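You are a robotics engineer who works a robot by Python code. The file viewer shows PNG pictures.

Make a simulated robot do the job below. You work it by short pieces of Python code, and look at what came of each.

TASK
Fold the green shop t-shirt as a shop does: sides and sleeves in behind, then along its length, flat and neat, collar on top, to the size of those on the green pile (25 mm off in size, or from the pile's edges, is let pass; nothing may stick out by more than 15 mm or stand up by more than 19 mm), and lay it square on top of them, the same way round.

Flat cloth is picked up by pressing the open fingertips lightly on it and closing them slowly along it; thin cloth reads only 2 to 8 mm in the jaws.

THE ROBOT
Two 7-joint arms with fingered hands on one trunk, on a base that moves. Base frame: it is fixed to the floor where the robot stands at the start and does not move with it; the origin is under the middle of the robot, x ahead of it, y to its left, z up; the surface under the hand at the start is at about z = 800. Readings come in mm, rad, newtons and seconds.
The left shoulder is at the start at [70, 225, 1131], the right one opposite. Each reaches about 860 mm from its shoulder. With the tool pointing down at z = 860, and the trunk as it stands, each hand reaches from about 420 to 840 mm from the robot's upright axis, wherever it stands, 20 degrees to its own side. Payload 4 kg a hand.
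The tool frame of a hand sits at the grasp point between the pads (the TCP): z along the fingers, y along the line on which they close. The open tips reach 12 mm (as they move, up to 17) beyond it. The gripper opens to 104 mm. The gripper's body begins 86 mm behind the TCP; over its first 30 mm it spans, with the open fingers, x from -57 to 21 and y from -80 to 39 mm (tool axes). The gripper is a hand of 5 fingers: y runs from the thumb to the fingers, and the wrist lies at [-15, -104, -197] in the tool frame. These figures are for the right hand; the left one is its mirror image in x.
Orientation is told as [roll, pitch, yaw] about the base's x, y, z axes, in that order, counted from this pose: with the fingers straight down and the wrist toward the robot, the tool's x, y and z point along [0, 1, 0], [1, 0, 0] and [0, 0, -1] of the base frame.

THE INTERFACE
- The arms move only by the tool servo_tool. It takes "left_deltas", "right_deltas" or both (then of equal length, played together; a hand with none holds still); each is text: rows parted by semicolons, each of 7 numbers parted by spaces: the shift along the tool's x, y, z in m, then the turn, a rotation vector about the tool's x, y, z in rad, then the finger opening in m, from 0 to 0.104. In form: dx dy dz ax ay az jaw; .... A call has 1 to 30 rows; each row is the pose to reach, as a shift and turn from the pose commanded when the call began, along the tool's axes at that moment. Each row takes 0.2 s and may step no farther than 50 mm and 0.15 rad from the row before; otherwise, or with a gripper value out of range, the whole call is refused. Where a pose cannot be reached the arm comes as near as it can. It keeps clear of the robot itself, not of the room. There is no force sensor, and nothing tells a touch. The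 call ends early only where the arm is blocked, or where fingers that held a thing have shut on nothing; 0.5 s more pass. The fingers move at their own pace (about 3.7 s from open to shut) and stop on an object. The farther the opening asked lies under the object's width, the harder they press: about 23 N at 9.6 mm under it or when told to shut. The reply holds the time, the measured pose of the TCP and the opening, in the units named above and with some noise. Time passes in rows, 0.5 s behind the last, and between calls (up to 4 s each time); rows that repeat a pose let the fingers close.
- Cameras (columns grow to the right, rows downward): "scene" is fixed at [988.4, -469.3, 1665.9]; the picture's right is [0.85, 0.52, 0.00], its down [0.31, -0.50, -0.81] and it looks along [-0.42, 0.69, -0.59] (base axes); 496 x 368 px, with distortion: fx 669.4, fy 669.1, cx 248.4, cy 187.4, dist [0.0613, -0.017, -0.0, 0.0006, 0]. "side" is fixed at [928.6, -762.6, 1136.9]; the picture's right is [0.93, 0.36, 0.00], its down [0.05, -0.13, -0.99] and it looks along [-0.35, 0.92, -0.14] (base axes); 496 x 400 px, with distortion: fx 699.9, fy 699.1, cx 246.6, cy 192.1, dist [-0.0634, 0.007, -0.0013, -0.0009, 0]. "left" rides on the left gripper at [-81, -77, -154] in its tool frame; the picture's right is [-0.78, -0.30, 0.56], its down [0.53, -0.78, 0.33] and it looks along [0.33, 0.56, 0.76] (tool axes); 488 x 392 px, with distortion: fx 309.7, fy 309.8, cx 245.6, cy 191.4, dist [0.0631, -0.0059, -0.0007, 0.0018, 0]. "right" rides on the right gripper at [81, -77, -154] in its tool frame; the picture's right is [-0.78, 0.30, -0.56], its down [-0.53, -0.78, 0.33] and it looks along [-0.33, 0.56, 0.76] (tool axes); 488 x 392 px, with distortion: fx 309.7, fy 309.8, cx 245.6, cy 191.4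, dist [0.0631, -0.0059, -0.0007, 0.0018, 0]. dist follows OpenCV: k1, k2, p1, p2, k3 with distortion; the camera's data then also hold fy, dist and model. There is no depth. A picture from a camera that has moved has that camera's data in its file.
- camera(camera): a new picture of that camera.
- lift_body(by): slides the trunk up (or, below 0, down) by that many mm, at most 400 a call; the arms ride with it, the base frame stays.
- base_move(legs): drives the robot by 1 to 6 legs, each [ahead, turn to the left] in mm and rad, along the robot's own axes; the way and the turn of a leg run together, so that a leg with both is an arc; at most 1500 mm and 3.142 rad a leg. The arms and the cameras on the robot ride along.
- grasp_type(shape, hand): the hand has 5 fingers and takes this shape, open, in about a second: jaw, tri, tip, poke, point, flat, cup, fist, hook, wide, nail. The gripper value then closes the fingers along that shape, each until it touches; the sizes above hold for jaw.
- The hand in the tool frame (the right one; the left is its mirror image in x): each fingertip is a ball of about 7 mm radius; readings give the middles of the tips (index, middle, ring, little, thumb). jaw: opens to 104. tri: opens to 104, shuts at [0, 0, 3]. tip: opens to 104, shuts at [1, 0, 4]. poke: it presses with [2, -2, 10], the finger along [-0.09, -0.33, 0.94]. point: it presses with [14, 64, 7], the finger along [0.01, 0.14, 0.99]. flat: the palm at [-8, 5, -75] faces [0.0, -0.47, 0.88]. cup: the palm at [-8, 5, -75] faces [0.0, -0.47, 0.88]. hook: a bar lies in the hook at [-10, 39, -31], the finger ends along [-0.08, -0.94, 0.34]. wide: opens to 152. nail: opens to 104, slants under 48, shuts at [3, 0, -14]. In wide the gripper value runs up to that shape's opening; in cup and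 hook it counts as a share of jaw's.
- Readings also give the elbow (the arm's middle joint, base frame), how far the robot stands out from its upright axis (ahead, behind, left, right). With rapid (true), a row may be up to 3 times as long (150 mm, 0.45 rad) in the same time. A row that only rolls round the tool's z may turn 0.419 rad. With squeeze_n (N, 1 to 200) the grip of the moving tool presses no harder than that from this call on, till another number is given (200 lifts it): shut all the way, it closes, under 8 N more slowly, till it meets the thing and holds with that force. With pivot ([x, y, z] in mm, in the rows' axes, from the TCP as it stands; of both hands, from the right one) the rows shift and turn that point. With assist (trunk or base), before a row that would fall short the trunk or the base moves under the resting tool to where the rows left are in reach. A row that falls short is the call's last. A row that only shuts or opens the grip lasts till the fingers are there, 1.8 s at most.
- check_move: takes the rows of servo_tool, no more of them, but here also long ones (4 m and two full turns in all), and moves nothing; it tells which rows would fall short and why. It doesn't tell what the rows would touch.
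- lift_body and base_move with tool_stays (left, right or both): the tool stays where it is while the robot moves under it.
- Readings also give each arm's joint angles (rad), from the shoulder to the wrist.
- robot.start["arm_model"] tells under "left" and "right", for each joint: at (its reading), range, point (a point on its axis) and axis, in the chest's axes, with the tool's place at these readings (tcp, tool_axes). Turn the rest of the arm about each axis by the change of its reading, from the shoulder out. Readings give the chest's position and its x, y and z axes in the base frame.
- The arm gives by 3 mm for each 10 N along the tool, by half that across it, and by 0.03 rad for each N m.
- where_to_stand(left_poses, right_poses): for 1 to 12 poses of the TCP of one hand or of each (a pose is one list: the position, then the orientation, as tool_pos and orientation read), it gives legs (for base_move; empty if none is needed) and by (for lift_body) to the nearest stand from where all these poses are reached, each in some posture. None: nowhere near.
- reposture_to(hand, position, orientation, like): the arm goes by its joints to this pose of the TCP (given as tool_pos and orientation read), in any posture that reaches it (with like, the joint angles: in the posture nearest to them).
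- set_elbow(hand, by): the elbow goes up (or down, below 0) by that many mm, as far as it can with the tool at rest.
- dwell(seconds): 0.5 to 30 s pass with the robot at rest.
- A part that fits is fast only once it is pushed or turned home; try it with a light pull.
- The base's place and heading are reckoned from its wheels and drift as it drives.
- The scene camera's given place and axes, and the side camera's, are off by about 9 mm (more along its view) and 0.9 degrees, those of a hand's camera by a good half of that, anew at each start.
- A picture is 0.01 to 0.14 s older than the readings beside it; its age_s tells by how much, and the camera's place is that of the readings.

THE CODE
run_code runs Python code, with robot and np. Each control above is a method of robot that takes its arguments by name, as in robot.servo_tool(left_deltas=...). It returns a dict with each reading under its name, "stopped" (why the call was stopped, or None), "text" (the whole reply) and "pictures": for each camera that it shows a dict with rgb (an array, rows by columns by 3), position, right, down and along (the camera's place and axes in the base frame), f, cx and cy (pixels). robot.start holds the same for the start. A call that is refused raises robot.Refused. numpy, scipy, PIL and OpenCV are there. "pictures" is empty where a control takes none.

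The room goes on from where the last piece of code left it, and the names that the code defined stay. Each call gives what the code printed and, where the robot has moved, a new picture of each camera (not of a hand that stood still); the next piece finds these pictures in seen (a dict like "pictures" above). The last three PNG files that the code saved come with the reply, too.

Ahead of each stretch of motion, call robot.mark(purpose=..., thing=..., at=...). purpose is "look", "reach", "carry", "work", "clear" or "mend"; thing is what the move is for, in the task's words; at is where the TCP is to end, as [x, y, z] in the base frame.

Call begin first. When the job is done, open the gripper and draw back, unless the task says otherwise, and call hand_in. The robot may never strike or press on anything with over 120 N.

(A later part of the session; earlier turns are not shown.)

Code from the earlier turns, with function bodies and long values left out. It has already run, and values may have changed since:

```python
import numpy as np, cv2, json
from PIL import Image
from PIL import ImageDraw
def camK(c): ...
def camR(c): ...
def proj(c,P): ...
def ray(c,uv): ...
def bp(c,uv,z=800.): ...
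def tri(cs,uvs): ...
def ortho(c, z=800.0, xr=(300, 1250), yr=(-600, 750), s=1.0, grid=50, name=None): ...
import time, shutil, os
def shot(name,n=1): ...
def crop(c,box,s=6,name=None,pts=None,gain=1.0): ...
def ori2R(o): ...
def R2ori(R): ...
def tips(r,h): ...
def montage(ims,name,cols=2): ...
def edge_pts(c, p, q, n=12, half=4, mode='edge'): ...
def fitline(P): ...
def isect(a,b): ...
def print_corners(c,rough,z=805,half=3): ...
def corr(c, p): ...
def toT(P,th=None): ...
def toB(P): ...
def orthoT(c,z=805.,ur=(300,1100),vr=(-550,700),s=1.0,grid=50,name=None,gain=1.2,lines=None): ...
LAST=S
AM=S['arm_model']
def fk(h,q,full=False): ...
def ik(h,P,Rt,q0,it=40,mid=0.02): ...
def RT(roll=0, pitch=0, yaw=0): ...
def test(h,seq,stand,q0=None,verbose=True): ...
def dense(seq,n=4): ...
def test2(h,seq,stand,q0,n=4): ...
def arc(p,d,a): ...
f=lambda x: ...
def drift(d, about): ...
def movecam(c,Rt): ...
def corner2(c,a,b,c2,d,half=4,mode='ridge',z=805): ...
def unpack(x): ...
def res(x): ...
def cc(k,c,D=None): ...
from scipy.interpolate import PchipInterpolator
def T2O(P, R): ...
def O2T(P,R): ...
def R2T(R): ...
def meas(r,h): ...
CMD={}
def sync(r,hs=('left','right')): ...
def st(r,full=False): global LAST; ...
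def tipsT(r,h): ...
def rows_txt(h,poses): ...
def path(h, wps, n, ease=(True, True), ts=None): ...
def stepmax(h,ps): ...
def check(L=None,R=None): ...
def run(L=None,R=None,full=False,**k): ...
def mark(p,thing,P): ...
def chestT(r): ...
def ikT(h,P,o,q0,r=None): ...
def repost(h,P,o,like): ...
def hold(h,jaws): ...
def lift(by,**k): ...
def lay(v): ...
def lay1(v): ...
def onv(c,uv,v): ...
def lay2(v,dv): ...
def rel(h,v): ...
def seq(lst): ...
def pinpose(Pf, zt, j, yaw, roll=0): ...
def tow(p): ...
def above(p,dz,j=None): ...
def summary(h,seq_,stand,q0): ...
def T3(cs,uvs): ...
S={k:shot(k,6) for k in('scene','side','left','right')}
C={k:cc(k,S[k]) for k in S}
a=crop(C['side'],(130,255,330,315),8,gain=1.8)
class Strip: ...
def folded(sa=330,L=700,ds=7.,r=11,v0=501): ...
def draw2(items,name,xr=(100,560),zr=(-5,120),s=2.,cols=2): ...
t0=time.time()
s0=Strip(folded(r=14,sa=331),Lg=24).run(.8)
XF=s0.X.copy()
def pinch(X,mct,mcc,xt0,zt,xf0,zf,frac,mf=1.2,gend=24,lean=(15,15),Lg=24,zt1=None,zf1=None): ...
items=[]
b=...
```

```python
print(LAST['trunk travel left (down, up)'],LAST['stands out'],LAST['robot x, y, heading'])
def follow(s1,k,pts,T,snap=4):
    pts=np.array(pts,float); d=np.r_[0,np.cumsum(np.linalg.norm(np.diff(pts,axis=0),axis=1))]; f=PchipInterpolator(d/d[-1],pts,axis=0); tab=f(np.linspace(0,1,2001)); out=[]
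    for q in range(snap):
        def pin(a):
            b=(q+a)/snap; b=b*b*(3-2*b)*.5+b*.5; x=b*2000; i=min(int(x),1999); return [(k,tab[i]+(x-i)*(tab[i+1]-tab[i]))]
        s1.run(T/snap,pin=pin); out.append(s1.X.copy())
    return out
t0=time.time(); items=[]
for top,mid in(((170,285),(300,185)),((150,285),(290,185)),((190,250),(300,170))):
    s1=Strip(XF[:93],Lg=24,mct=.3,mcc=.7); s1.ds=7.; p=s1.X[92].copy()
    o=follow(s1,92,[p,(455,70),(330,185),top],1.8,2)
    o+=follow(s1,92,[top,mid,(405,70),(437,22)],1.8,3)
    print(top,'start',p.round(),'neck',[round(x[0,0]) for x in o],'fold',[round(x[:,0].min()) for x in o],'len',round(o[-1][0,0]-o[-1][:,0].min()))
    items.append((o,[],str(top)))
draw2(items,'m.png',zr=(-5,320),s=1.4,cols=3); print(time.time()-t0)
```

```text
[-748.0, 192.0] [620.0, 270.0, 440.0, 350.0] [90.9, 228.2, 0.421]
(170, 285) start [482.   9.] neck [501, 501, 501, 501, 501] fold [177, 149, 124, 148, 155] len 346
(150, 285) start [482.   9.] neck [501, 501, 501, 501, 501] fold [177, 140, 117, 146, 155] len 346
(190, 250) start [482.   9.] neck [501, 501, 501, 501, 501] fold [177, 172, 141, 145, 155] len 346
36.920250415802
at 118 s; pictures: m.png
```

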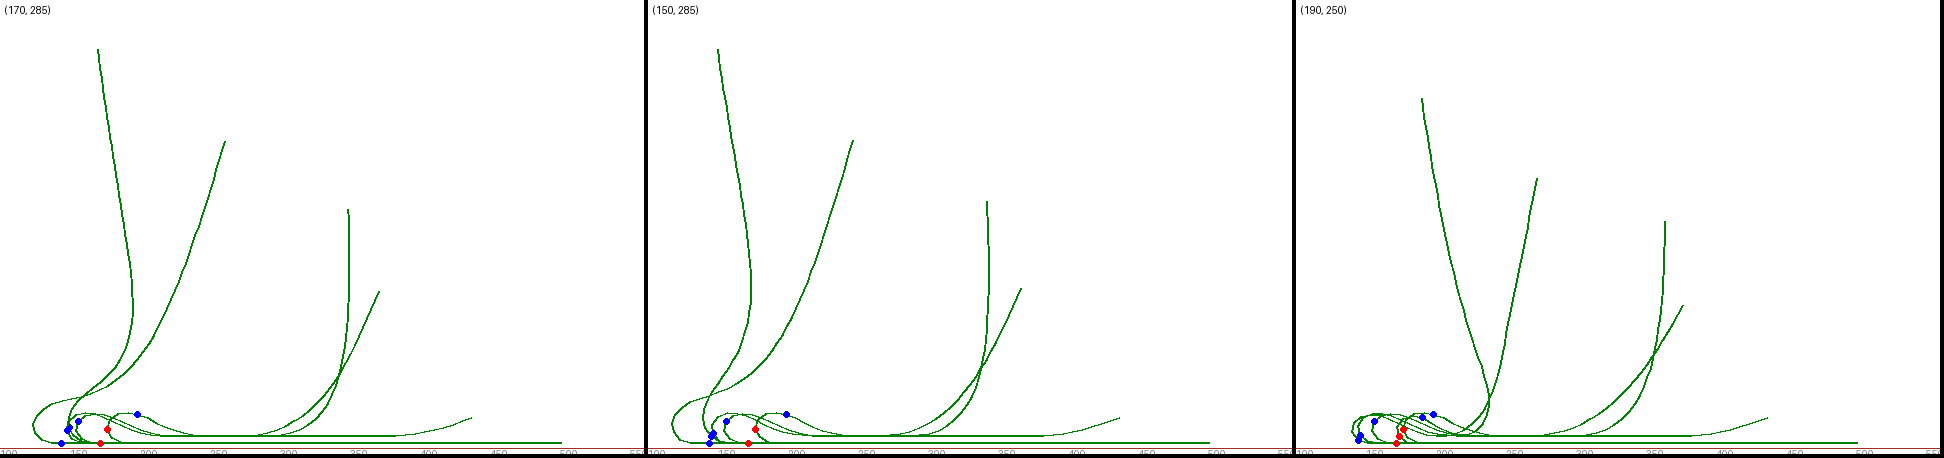

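```python
stand=(123,210,14.9,1253)
for zc in (1253,1330):
  for pr in (0,20,35):
    stand=(123,210,14.9,zc)
    sR=[((434,486,824),(0,0,90)),((434,450,880),(0,pr*.2,90)),((432,330,990),(0,pr*.6,90)),((432,160,1090),(0,pr,90))]
    print(zc,pr,'R',summary('right',sR,stand,LAST['right_joint angles']))
  for pl in (0,-20,20):
    sL=[((620,486,824),(0,0,-90)),((620,450,880),(0,pl*.2,-90)),((622,330,990),(0,pl*.6,-90)),((622,160,1090),(0,pl,-90))]
    print(zc,pl,'L',summary('left',sL,stand,LAST['left_joint angles']))
print(np.array(AM['right']['range']))
```

```text
1253 0 R [(0, np.float64(0.46)), (0, np.float64(0.56)), (0, np.float64(0.22)), (46, np.float64(0.02))]
1253 20 R [(0, np.float64(0.46)), (0, np.float64(0.6)), (0, np.float64(0.15)), (69, np.float64(0.02))]
1253 35 R [(0, np.float64(0.46)), (0, np.float64(0.63)), (0, np.float64(0.13)), (50, np.float64(0.02))]
1253 0 L [(0, np.float64(0.74)), (0, np.float64(0.69)), (0, np.float64(0.69)), (0, np.float64(0.39))]
1253 -20 L [(0, np.float64(0.74)), (0, np.float64(0.7)), (0, np.float64(0.65)), (0, np.float64(0.2))]
1253 20 L [(0, np.float64(0.74)), (0, np.float64(0.68)), (0, np.float64(0.71)), (0, np.float64(0.49))]
1330 0 R [(0, np.float64(0.43)), (0, np.float64(0.55)), (0, np.float64(0.31)), (47, np.float64(0.02))]
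1330 20 R [(0, np.float64(0.43)), (0, np.float64(0.59)), (0, np.float64(0.27)), (40, np.float64(0.02))]
1330 35 R [(0, np.float64(0.43)), (0, np.float64(0.61)), (0, np.float64(0.28)), (0, np.float64(0.03))]
1330 0 L [(0, np.float64(0.74)), (0, np.float64(0.74)), (0, np.float64(0.74)), (0, np.float64(0.39))]
1330 -20 L [(0, np.float64(0.74)), (0, np.float64(0.75)), (0, np.float64(0.68)), (0, np.float64(0.21))]
1330 20 L [(0, np.float64(0.74)), (0, np.float64(0.71)), (0, np.float64(0.74)), (0, np.float64(0.48))]
[[-1.152  2.967]
 [-0.401  2.566]
 [-2.566  2.566]
 [ 0.035  2.513]
 [-2.862  2.862]
 [-2.007  2.007]
 [-3.002  3.002]]
at 118 s; pictures: none, as the robot has not moved
```

```python
for zc in (1253,1330,1400):
  stand=(123,210,14.9,zc); out=[]
  for ro in (-20,0,20):
    for pr in (-30,-15,0,15):
      for yw in (70,90):
        sR=[((434,486,824),(0,0,90)),((434,450,880),(ro*.2,pr*.2,90)),((432,330,990),(ro*.6,pr*.6,90+(yw-90)*.6)),((432,180,1070),(ro,pr,yw))]
        o=test('right',dense(sR,3),stand,LAST['right_joint angles'],False)
        out.append((round(float(min(x[3] for x in o)),2),round(max(x[1] for x in o)),ro,pr,yw,o[-1][0].round(2).tolist()))
  out.sort(key=lambda x:-x[0]+x[1]*.01)
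  print(zc); [print('  ',x) for x in out[:5]]; print('   plain',[x for x in out if x[2:5]==(0,0,90)])
```

```text
1253
   (0.27, 0, 20, -30, 90, [1.58, 0.75, -1.48, 2.24, 1.88, -1.44, 0.36])
   (0.21, 0, 20, -30, 70, [1.54, 0.85, -1.44, 2.3, 1.8, -1.4, 0.68])
   (0.18, 0, 20, -15, 90, [1.36, 0.93, -1.27, 2.33, 1.83, -1.33, 0.22])
   (0.12, 0, 20, 0, 90, [1.08, 1.08, -1.03, 2.39, 1.84, -1.17, 0.01])
   (0.11, 0, 0, -30, 70, [1.77, 0.69, -1.6, 2.41, 1.66, -1.43, 0.76])
   plain [(0.02, 42, 0, 0, 90, [1.23, 1.13, -1.13, 2.49, 1.51, -1.12, 0.15])]
1330
   (0.29, 0, 20, -30, 90, [1.35, 0.75, -1.51, 2.23, 1.64, -1.41, 0.33])
   (0.22, 0, 20, -30, 70, [1.28, 0.85, -1.45, 2.29, 1.55, -1.37, 0.65])
   (0.2, 0, 20, -15, 90, [1.11, 0.92, -1.28, 2.31, 1.59, -1.28, 0.15])
   (0.18, 0, 20, 15, 90, [0.54, 1.19, -0.87, 2.33, 1.83, -0.87, -0.48])
   (0.16, 0, 20, 0, 90, [0.82, 1.07, -1.05, 2.35, 1.64, -1.09, -0.11])
   plain [(0.02, 33, 0, 0, 90, [0.87, 1.11, -1.13, 2.49, 1.2, -1.06, 0.07])]
1400
   (0.35, 0, 20, -30, 90, [1.12, 0.74, -1.49, 2.16, 1.43, -1.39, 0.27])
   (0.3, 0, 20, 15, 90, [0.4, 1.12, -0.92, 2.21, 1.76, -0.81, -0.64])
   (0.29, 0, 20, -30, 70, [1.02, 0.83, -1.4, 2.22, 1.33, -1.35, 0.57])
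   (0.28, 0, 20, -15, 90, [0.87, 0.9, -1.26, 2.23, 1.4, -1.25, 0.06])
   (0.26, 0, 20, 0, 90, [0.62, 1.03, -1.05, 2.25, 1.49, -1.03, -0.23])
   plain [(0.04, 0, 0, 0, 90, [0.58, 1.06, -1.1, 2.48, 0.99, -0.99, -0.04])]
at 118 s; pictures: none, as the robot has not moved
```

```python
sync(LAST); CMD['left'][2]=42.; CMD['right'][2]=42.
def gl(vi,zi,vo,zo,u=620,yaw=-90): return pinpose((u,vi,zi),zo,vo-vi-14,yaw)
def gr(vi,zi,vo,zo,u=434,yaw=90): return pinpose((u,vo,zo),zi,vo-vi-14,yaw)
n=11
GL=[gl(411+(463-411)*a,821.5,494-6*a,818) for a in np.linspace(0,1,n+1)]
GR=[gr(419+(468-419)*a,822,499-6*a,818.5) for a in np.linspace(0,1,n+1)]
AL=path('left',[above(GL[0],32,GL[0][2]-6),above(GL[0],0)],8); AR=path('right',[above(GR[0],34,GR[0][2]-6),above(GR[0],0)],8)
for p in (AL[3],AL[5],GL[0],GL[-1],AR[3],AR[5],GR[0],GR[-1]): print(p[0].round(1),R2T(p[1]).round(1),p[2])
L=AL+GL[1:]+[(GL[-1][0],GL[-1][1],0.)]*2; R=AR+GR[1:]+[(GR[-1][0],GR[-1][1],0.)]*2
check(L,R)
```

```text
[619.6 450.1 869.4] [ -0.    2.4 -90. ] 57.98619416729489
[620.  452.7 841. ] [  0.    3.4 -90. ] 66.25060308871564
[620.  452.7 823.2] [  0.    3.4 -90. ] 69.0
[620.  476.1 822.9] [  0.   12.6 -90. ] 11.0
[434.1 457.4 868.2] [-0. -1. 90.] 56.56527849591497
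[434.  459.1 840.2] [ 0.  -1.5 90. ] 63.7015526402521
[434.  459.1 823.7] [ 0.  -1.5 90. ] 66.0
[434.  480.8 823.5] [ 0.  -3.6 90. ] 11.0
left 21 rows, max step 14.5 mm 0.049 rad
right 21 rows, max step 14.1 mm 0.039 rad
every row is in reach
left fingertips at the last pose, as now bent (base frame): [[536.0, 546.0, 825.0], [553.0, 548.0, 825.0], [568.0, 552.0, 829.0], [583.0, 555.0, 842.0], [532.0, 602.0, 814.0]]
right fingertips at the last pose, as now bent (base frame): [[341.0, 575.0, 818.0], [358.0, 578.0, 818.0], [373.0, 582.0, 822.0], [388.0, 587.0, 834.0], [356.0, 520.0, 822.0]]
at 118 s; pictures: scene, side
```

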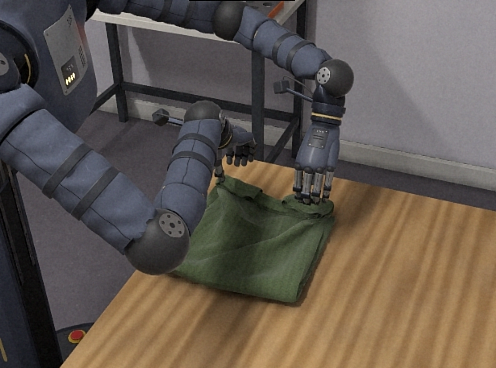

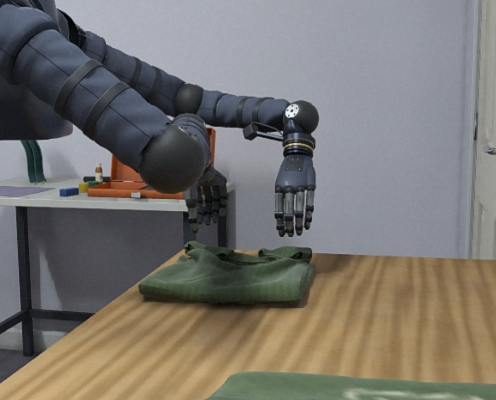

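```python
mark('mend','green t-shirt hem',[620,453,823])
r=run(AL,AR)
for h in('left','right'): print(tipsT(r,h).round(1))
def look(n=4,ks=('scene','side','left','right')):
    global S,C
    for k in ks: S[k]=shot(k,n); C[k]=cc(k,S[k])
look(6)
a=crop(C['side'],(160,215,330,295),6,gain=1.9); b=crop(C['scene'],(185,160,355,250),6,gain=1.8)
montage([a,b],'z1.png',cols=1)
montage([crop(C['left'],(130,130,488,392),3,gain=1.7),crop(C['right'],(0,130,358,392),3,gain=1.7)],'z2.png',cols=1)
```

```text
t 119.6 stopped None chest [ 122.9  209.7 1253.4] hd 14.9
  left [620.3 451.6 823.7] [  0.3   3.6 -90. ] gap 67.0 meas-cmd [ 0.3 -1.1  0.5] q [ 0.97  0.49 -1.23  1.09  1.81 -1.21 -1.48]
  right [433.7 459.5 823.7] [ 0.  -1.5 90. ] gap 63.3 meas-cmd [-0.3  0.4 -0. ] q [ 0.88  0.12 -1.56  1.65  0.73 -0.95  0.26]
[[614.1 410.5 822.4]
 [631.2 410.9 823.2]
 [647.6 409.8 826.7]
 [662.4 411.2 838.5]
 [619.7 493.  817.8]]
[[428.3 499.1 819. ]
 [445.1 499.7 818.7]
 [460.  499.  822.6]
 [475.3 499.9 834.9]
 [432.8 417.7 821.7]]
at 120 s; pictures: scene, right, left, side, z1.png, z2.png
```

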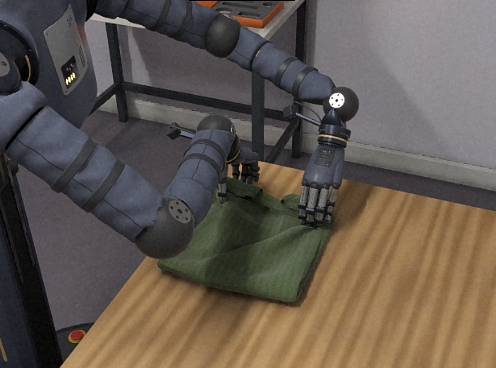

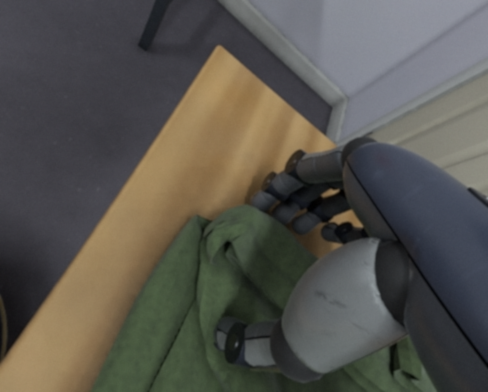

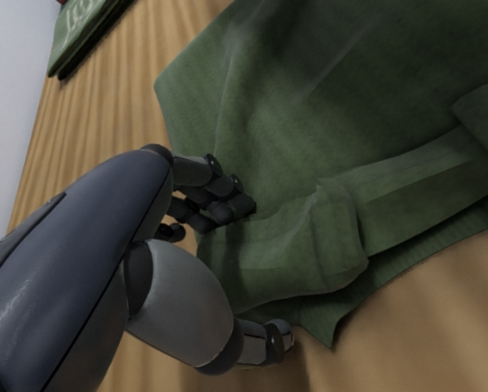

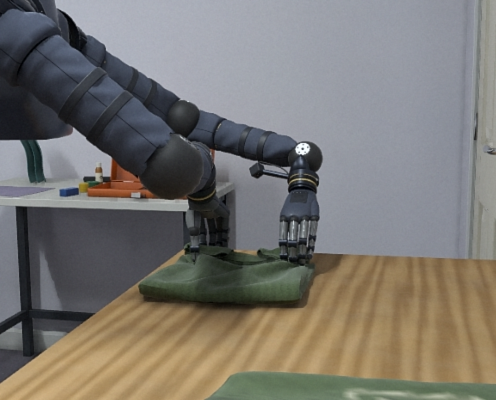

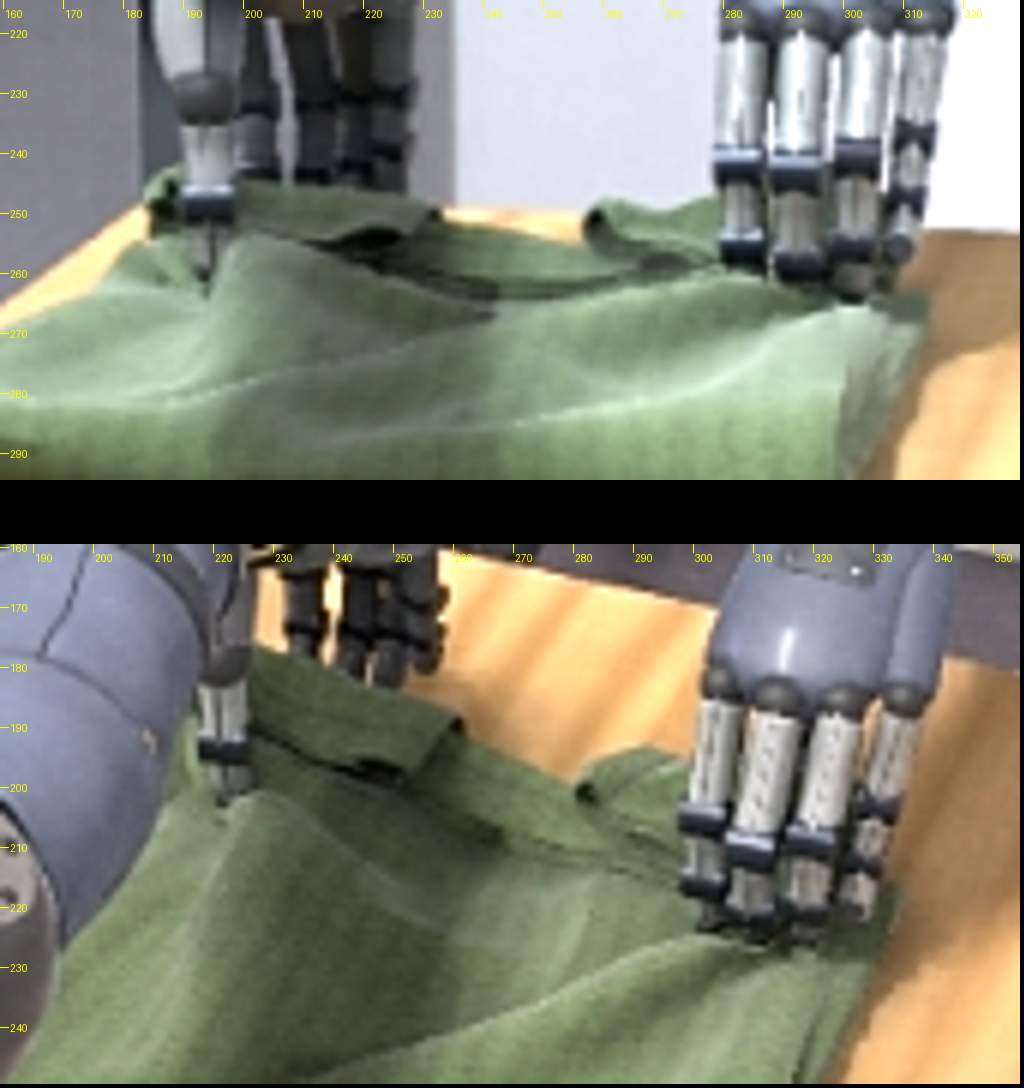

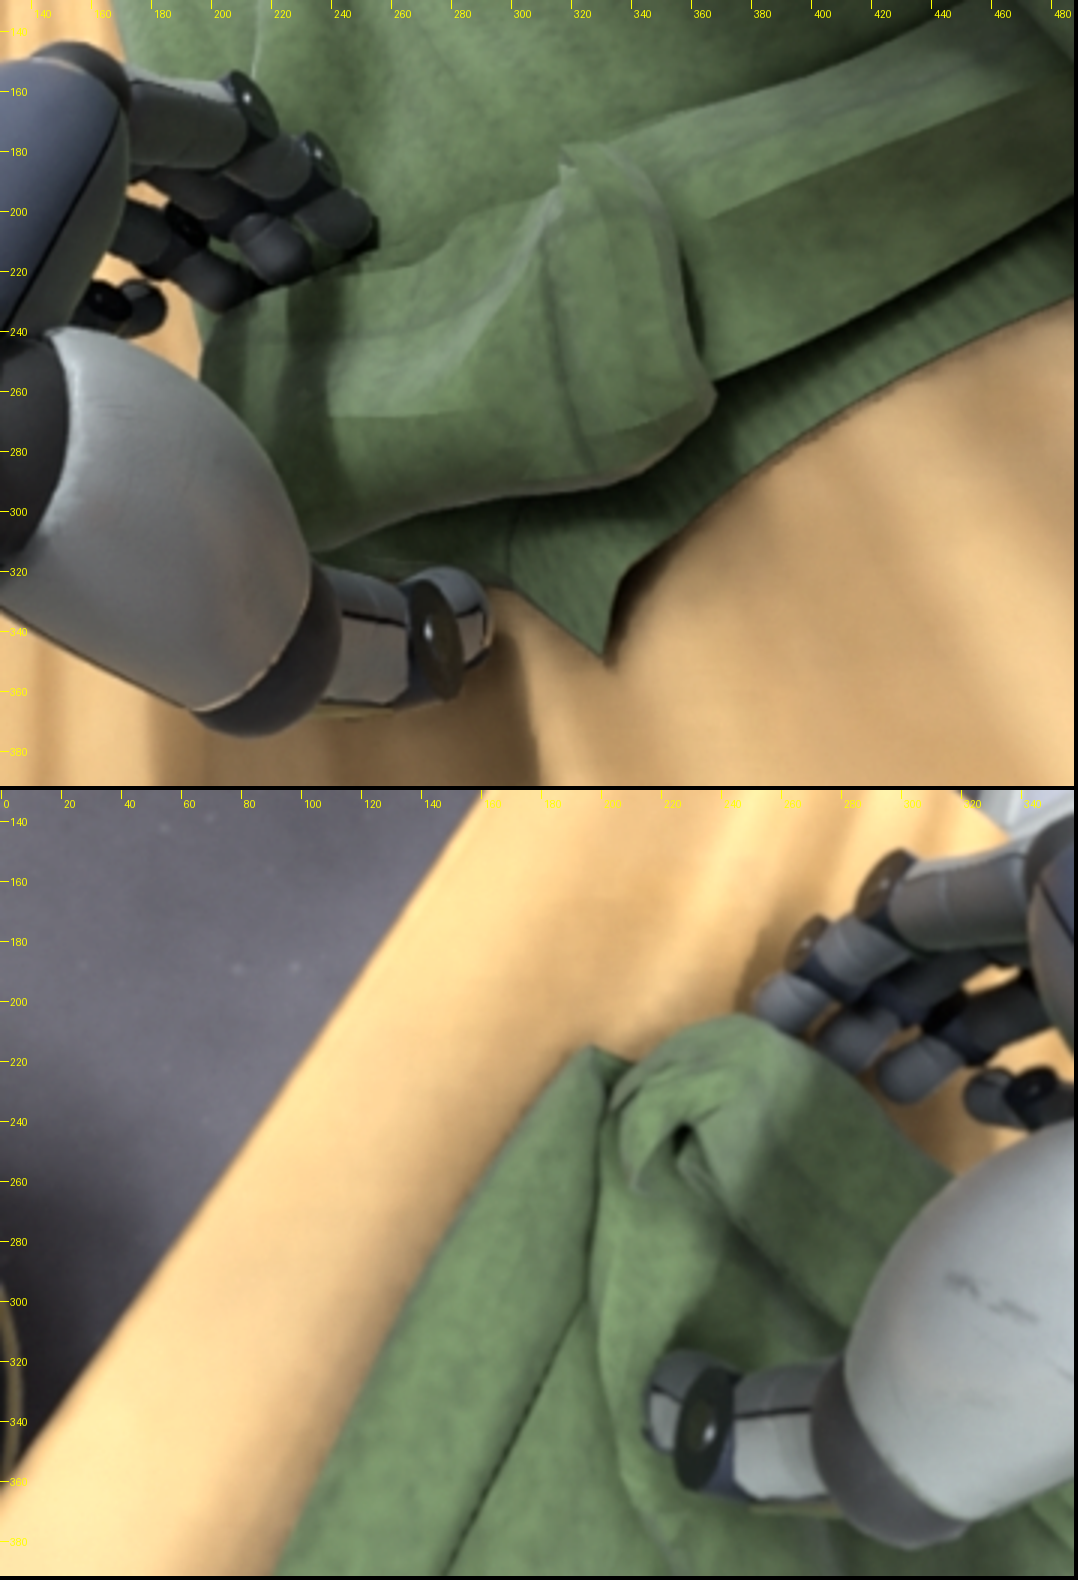

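```python
n=11
GL=[gl(411+(456-411)*a,821.3,494-13*a,818+a) for a in np.linspace(0,1,n+1)]
GR=[gr(419+(461-419)*a,822,499-13*a,818.5+.5*a) for a in np.linspace(0,1,n+1)]
L=GL[1:]+[(GL[-1][0],GL[-1][1],0.)]*2; R=GR[1:]+[(GR[-1][0],GR[-1][1],0.)]*2
mark('mend','green t-shirt hem',GL[-1][0])
r=run(L,R,full=True)
look(6)
a=crop(C['side'],(160,215,330,295),6,gain=1.9); b=crop(C['scene'],(185,160,355,250),6,gain=1.8)
montage([a,b],'z1.png',cols=1)
montage([crop(C['left'],(130,130,488,392),3,gain=1.7),crop(C['right'],(0,130,358,392),3,gain=1.7)],'z2.png',cols=1)
```

```text
t 123.2 stopped None chest [ 122.7  209.2 1253.4] hd 14.9
  left [620.6 468.  824.4] [  0.5   9.8 -90.1] gap 9.6 meas-cmd [ 0.6 -1.1  1.1] q [ 0.94  0.49 -1.16  0.98  1.91 -1.27 -1.63]
    tips [[-7.2, 10.4, 4.7], [10.3, 12.1, 3.0], [28.7, 7.8, 1.5], [43.3, 8.6, -12.2], [-0.1, -8.9, 2.3]]
  right [433.2 473.7 824.3] [ 0.2 -2.2 90. ] gap 14.4 meas-cmd [-0.8 -0.   0.6] q [ 0.88  0.07 -1.55  1.59  0.75 -0.96  0.25]
    tips [[5.6, 13.0, 3.4], [-10.9, 14.3, 2.6], [-26.6, 10.9, 0.6], [-41.8, 11.7, -12.5], [0.8, -9.3, 1.6]]
at 123 s; pictures: scene, right, left, side, z1.png, z2.png
```

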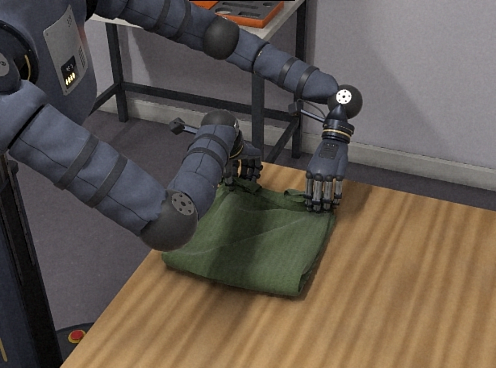

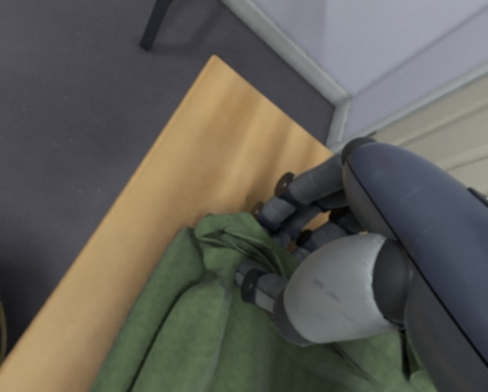

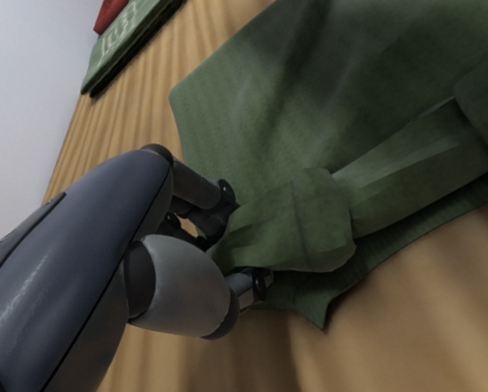

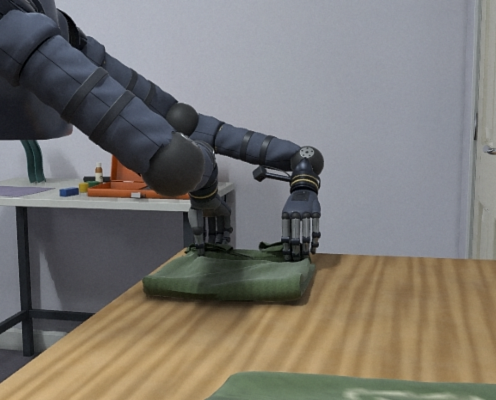

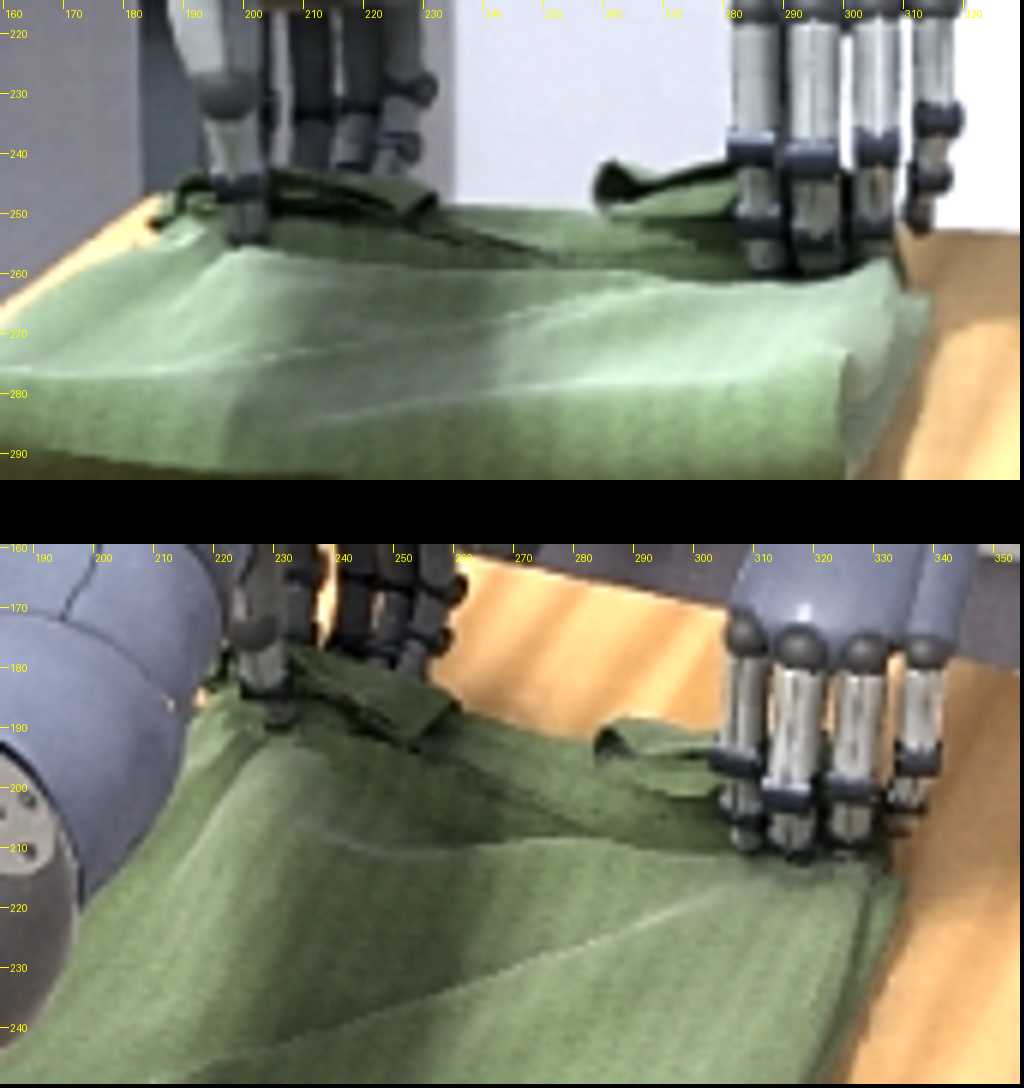

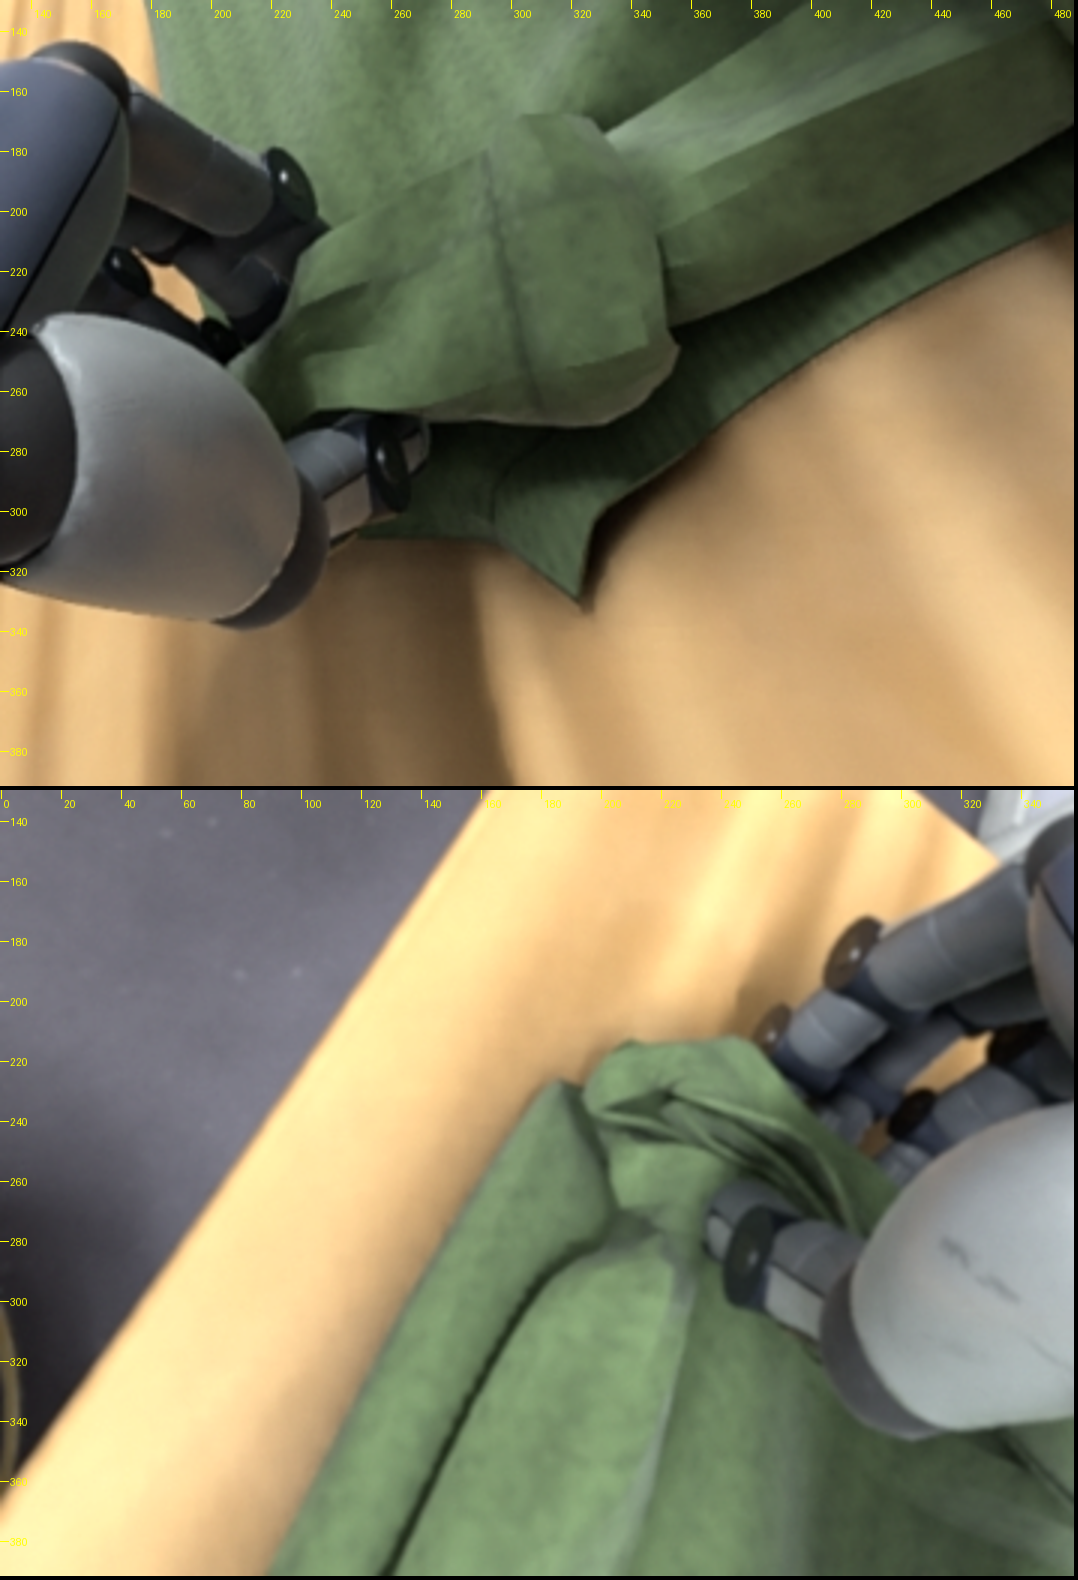

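```python
print('neck',toT(bp(C['left'],[(323,329)],804)).round(1),'shoulder',toT(bp(C['right'],[(185,226)],806)).round(1))
a=crop(C['side'],(130,235,330,315),6,gain=1.8); b=crop(C['scene'],(150,200,350,315),6,gain=1.7)
montage([a,b],'z1.png',cols=1)
montage([orthoT(C[k],815,(330,730),(120,560),2.0,gain=1.3) for k in('scene','left')],'ortho.png',cols=2)
```

```text
neck [[600.5 512.2 804. ]] shoulder [[393.6 477.4 806. ]]
at 123 s; pictures: z1.png, ortho.png
```

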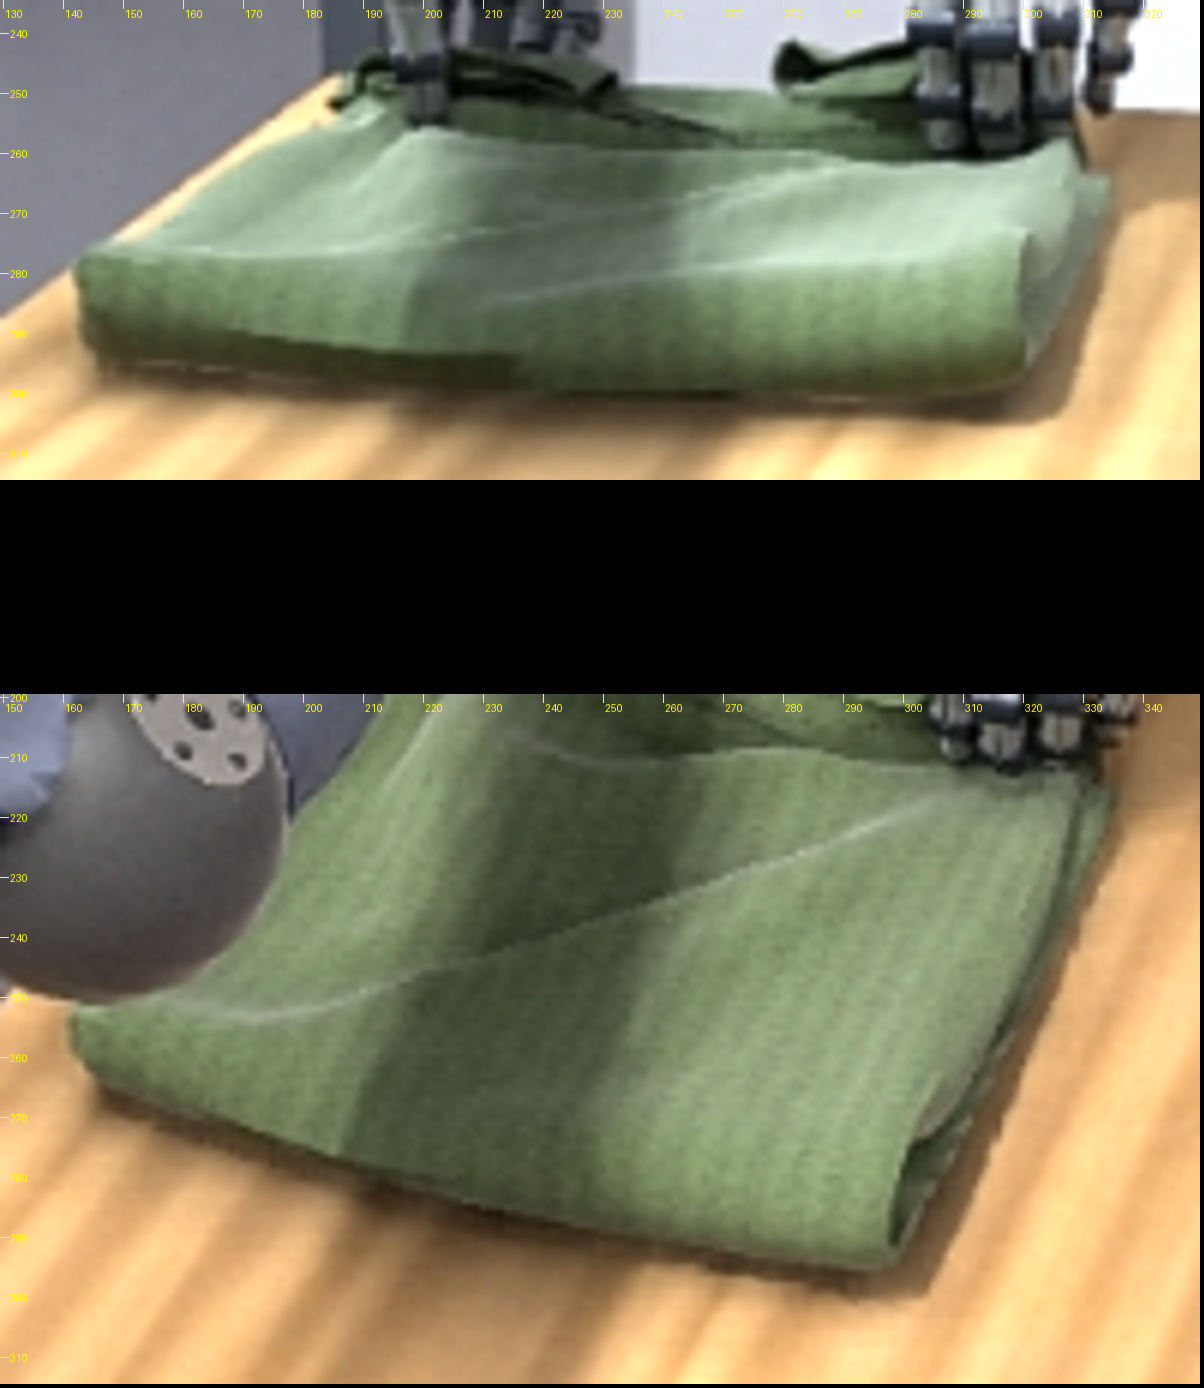

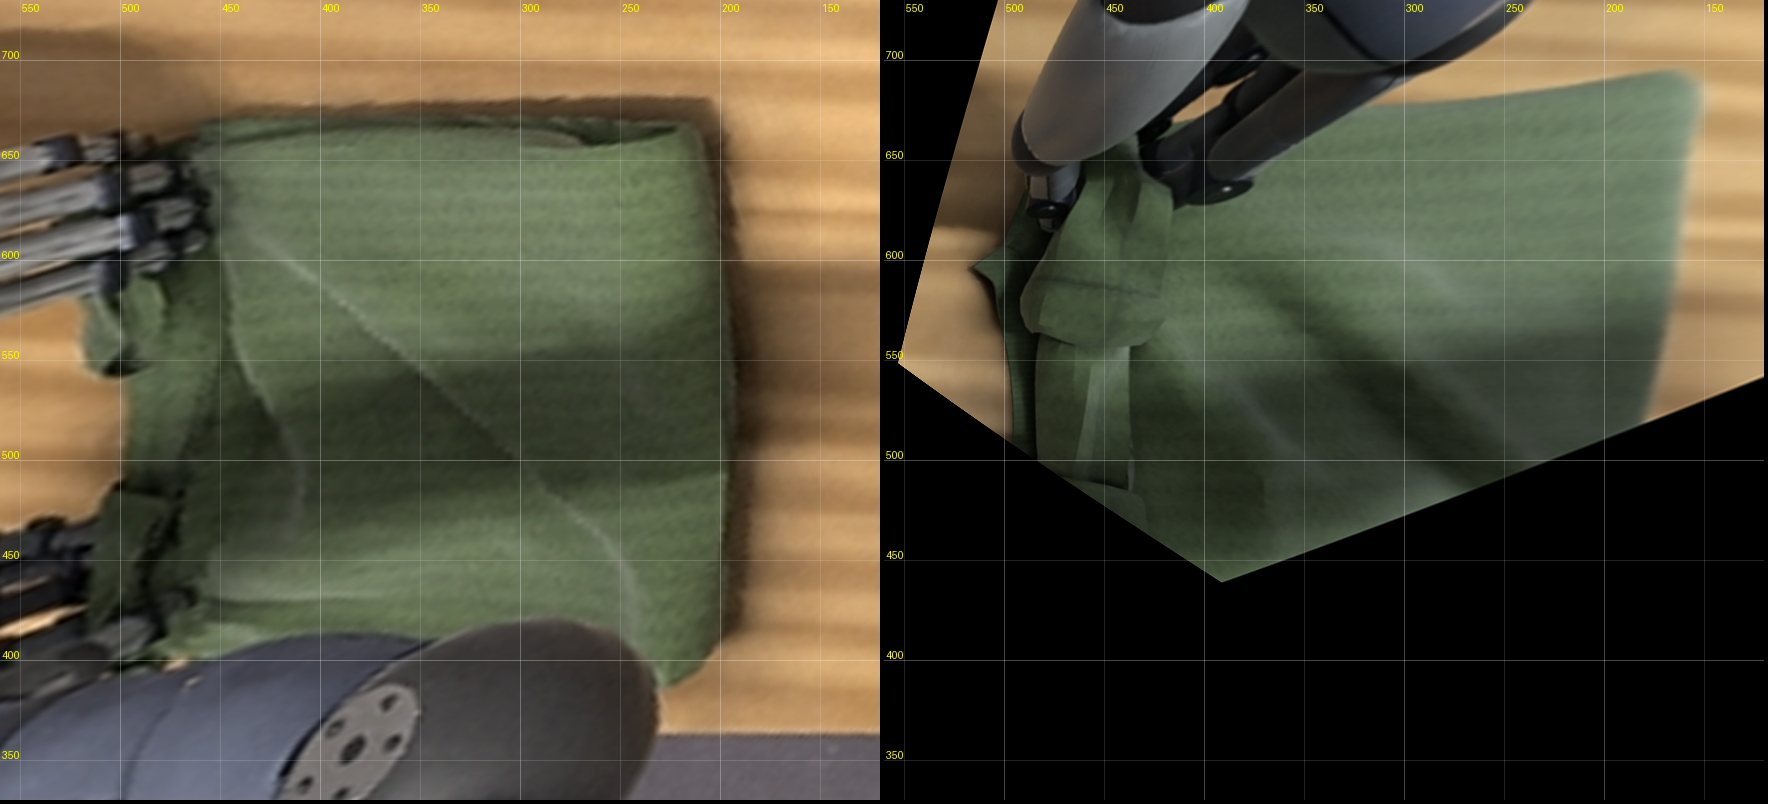

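```python
def chain(h,segs):
    keep=CMD[h]; out=[]
    for wps,n,e in segs:
        p=path(h,wps,n,ease=e); out+=p; CMD[h]=list(p[-1])
    CMD[h]=keep; return out
L=chain('left',[([((620,448,868),(0,8,-90),0),((621,335,957),(0,6,-90),0),((622,216,1018),(0,8,-90),0)],12,(True,True)),
                ([((622,305,955),(0,5,-90),0),((622,380,888),(0,3,-90),0)],9,(True,True))])
R=chain('right',[([((434,454,868),(2,-3,90),0),((433,341,957),(8,-9,90),0),((432,222,1018),(14,-18,90),0)],12,(True,True)),
                ([((432,311,955),(8,-10,90),0),((432,386,888),(3,-4,90),0)],9,(True,True))])
check(L,R)
o=test('right',[(p[0],R2T(p[1])) for p in R],(123,210,14.9,1253),LAST['right_joint angles'],False); print([round(float(x[3]),2) for x in o])
```

```text
left 21 rows, max step 38.6 mm 0.016 rad
right 21 rows, max step 38.1 mm 0.054 rad
every row is in reach
left fingertips at the last pose, as now bent (base frame): [[550.0, 468.0, 885.0], [567.0, 471.0, 886.0], [584.0, 477.0, 888.0], [598.0, 480.0, 901.0], [553.0, 490.0, 886.0]]
right fingertips at the last pose, as now bent (base frame): [[357.0, 466.0, 884.0], [374.0, 469.0, 884.0], [390.0, 470.0, 886.0], [405.0, 474.0, 897.0], [366.0, 446.0, 888.0]]
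[0.49, 0.51, 0.54, 0.61, 0.56, 0.47, 0.4, 0.33, 0.28, 0.25, 0.23, 0.22, 0.23, 0.24, 0.27, 0.31, 0.37, 0.43, 0.49, 0.53, 0.55]
at 123 s; pictures: scene, side
```

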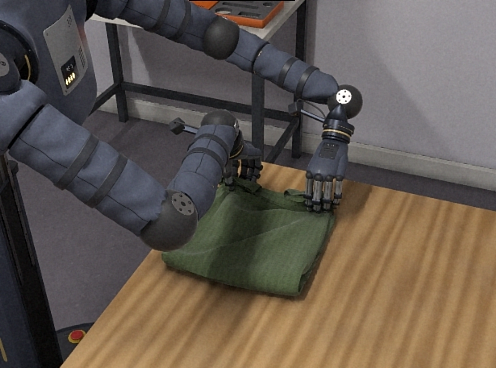

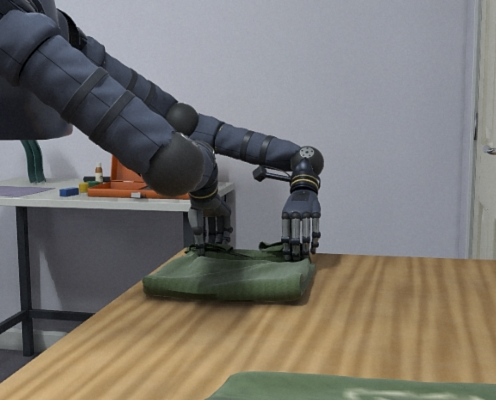

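```python
mark('mend','green t-shirt hem half',[622,216,1018])
L2,R2=L[12:],R[12:]
r=run(L[:12],R[:12],full=True)
look(6)
a=crop(C['side'],(110,110,350,320),4,gain=1.6); b=crop(C['scene'],(130,130,370,330),4,gain=1.6)
montage([a,b],'z1.png',cols=2)
```

```text
t 126.2 stopped None chest [ 123.1  209.2 1252.5] hd 14.9
  left [ 621.4  215.3 1019. ] [  0.1   8.1 -90.1] gap 6.3 meas-cmd [-0.6 -0.7  1. ] q [ 1.25  0.2  -1.28  1.4   1.75 -1.14 -0.78]
    tips [[-7.2, 10.4, 4.7], [12.3, 9.7, 4.6], [27.7, 5.8, 1.1], [42.7, 5.7, -12.3], [-0.8, -10.5, 1.7]]
  right [ 432.   222.  1017.7] [ 14.2 -17.7  90.2] gap 7.0 meas-cmd [-0.  -0.  -0.3] q [ 1.18  0.7  -1.25  2.29  1.51 -1.43  0.32]
    tips [[5.9, 11.2, 3.6], [-10.9, 10.6, 4.1], [-26.9, 6.5, 0.8], [-42.9, 8.3, -12.1], [0.7, -10.3, 2.6]]
at 127 s; pictures: scene, right, left, side, z1.png
```

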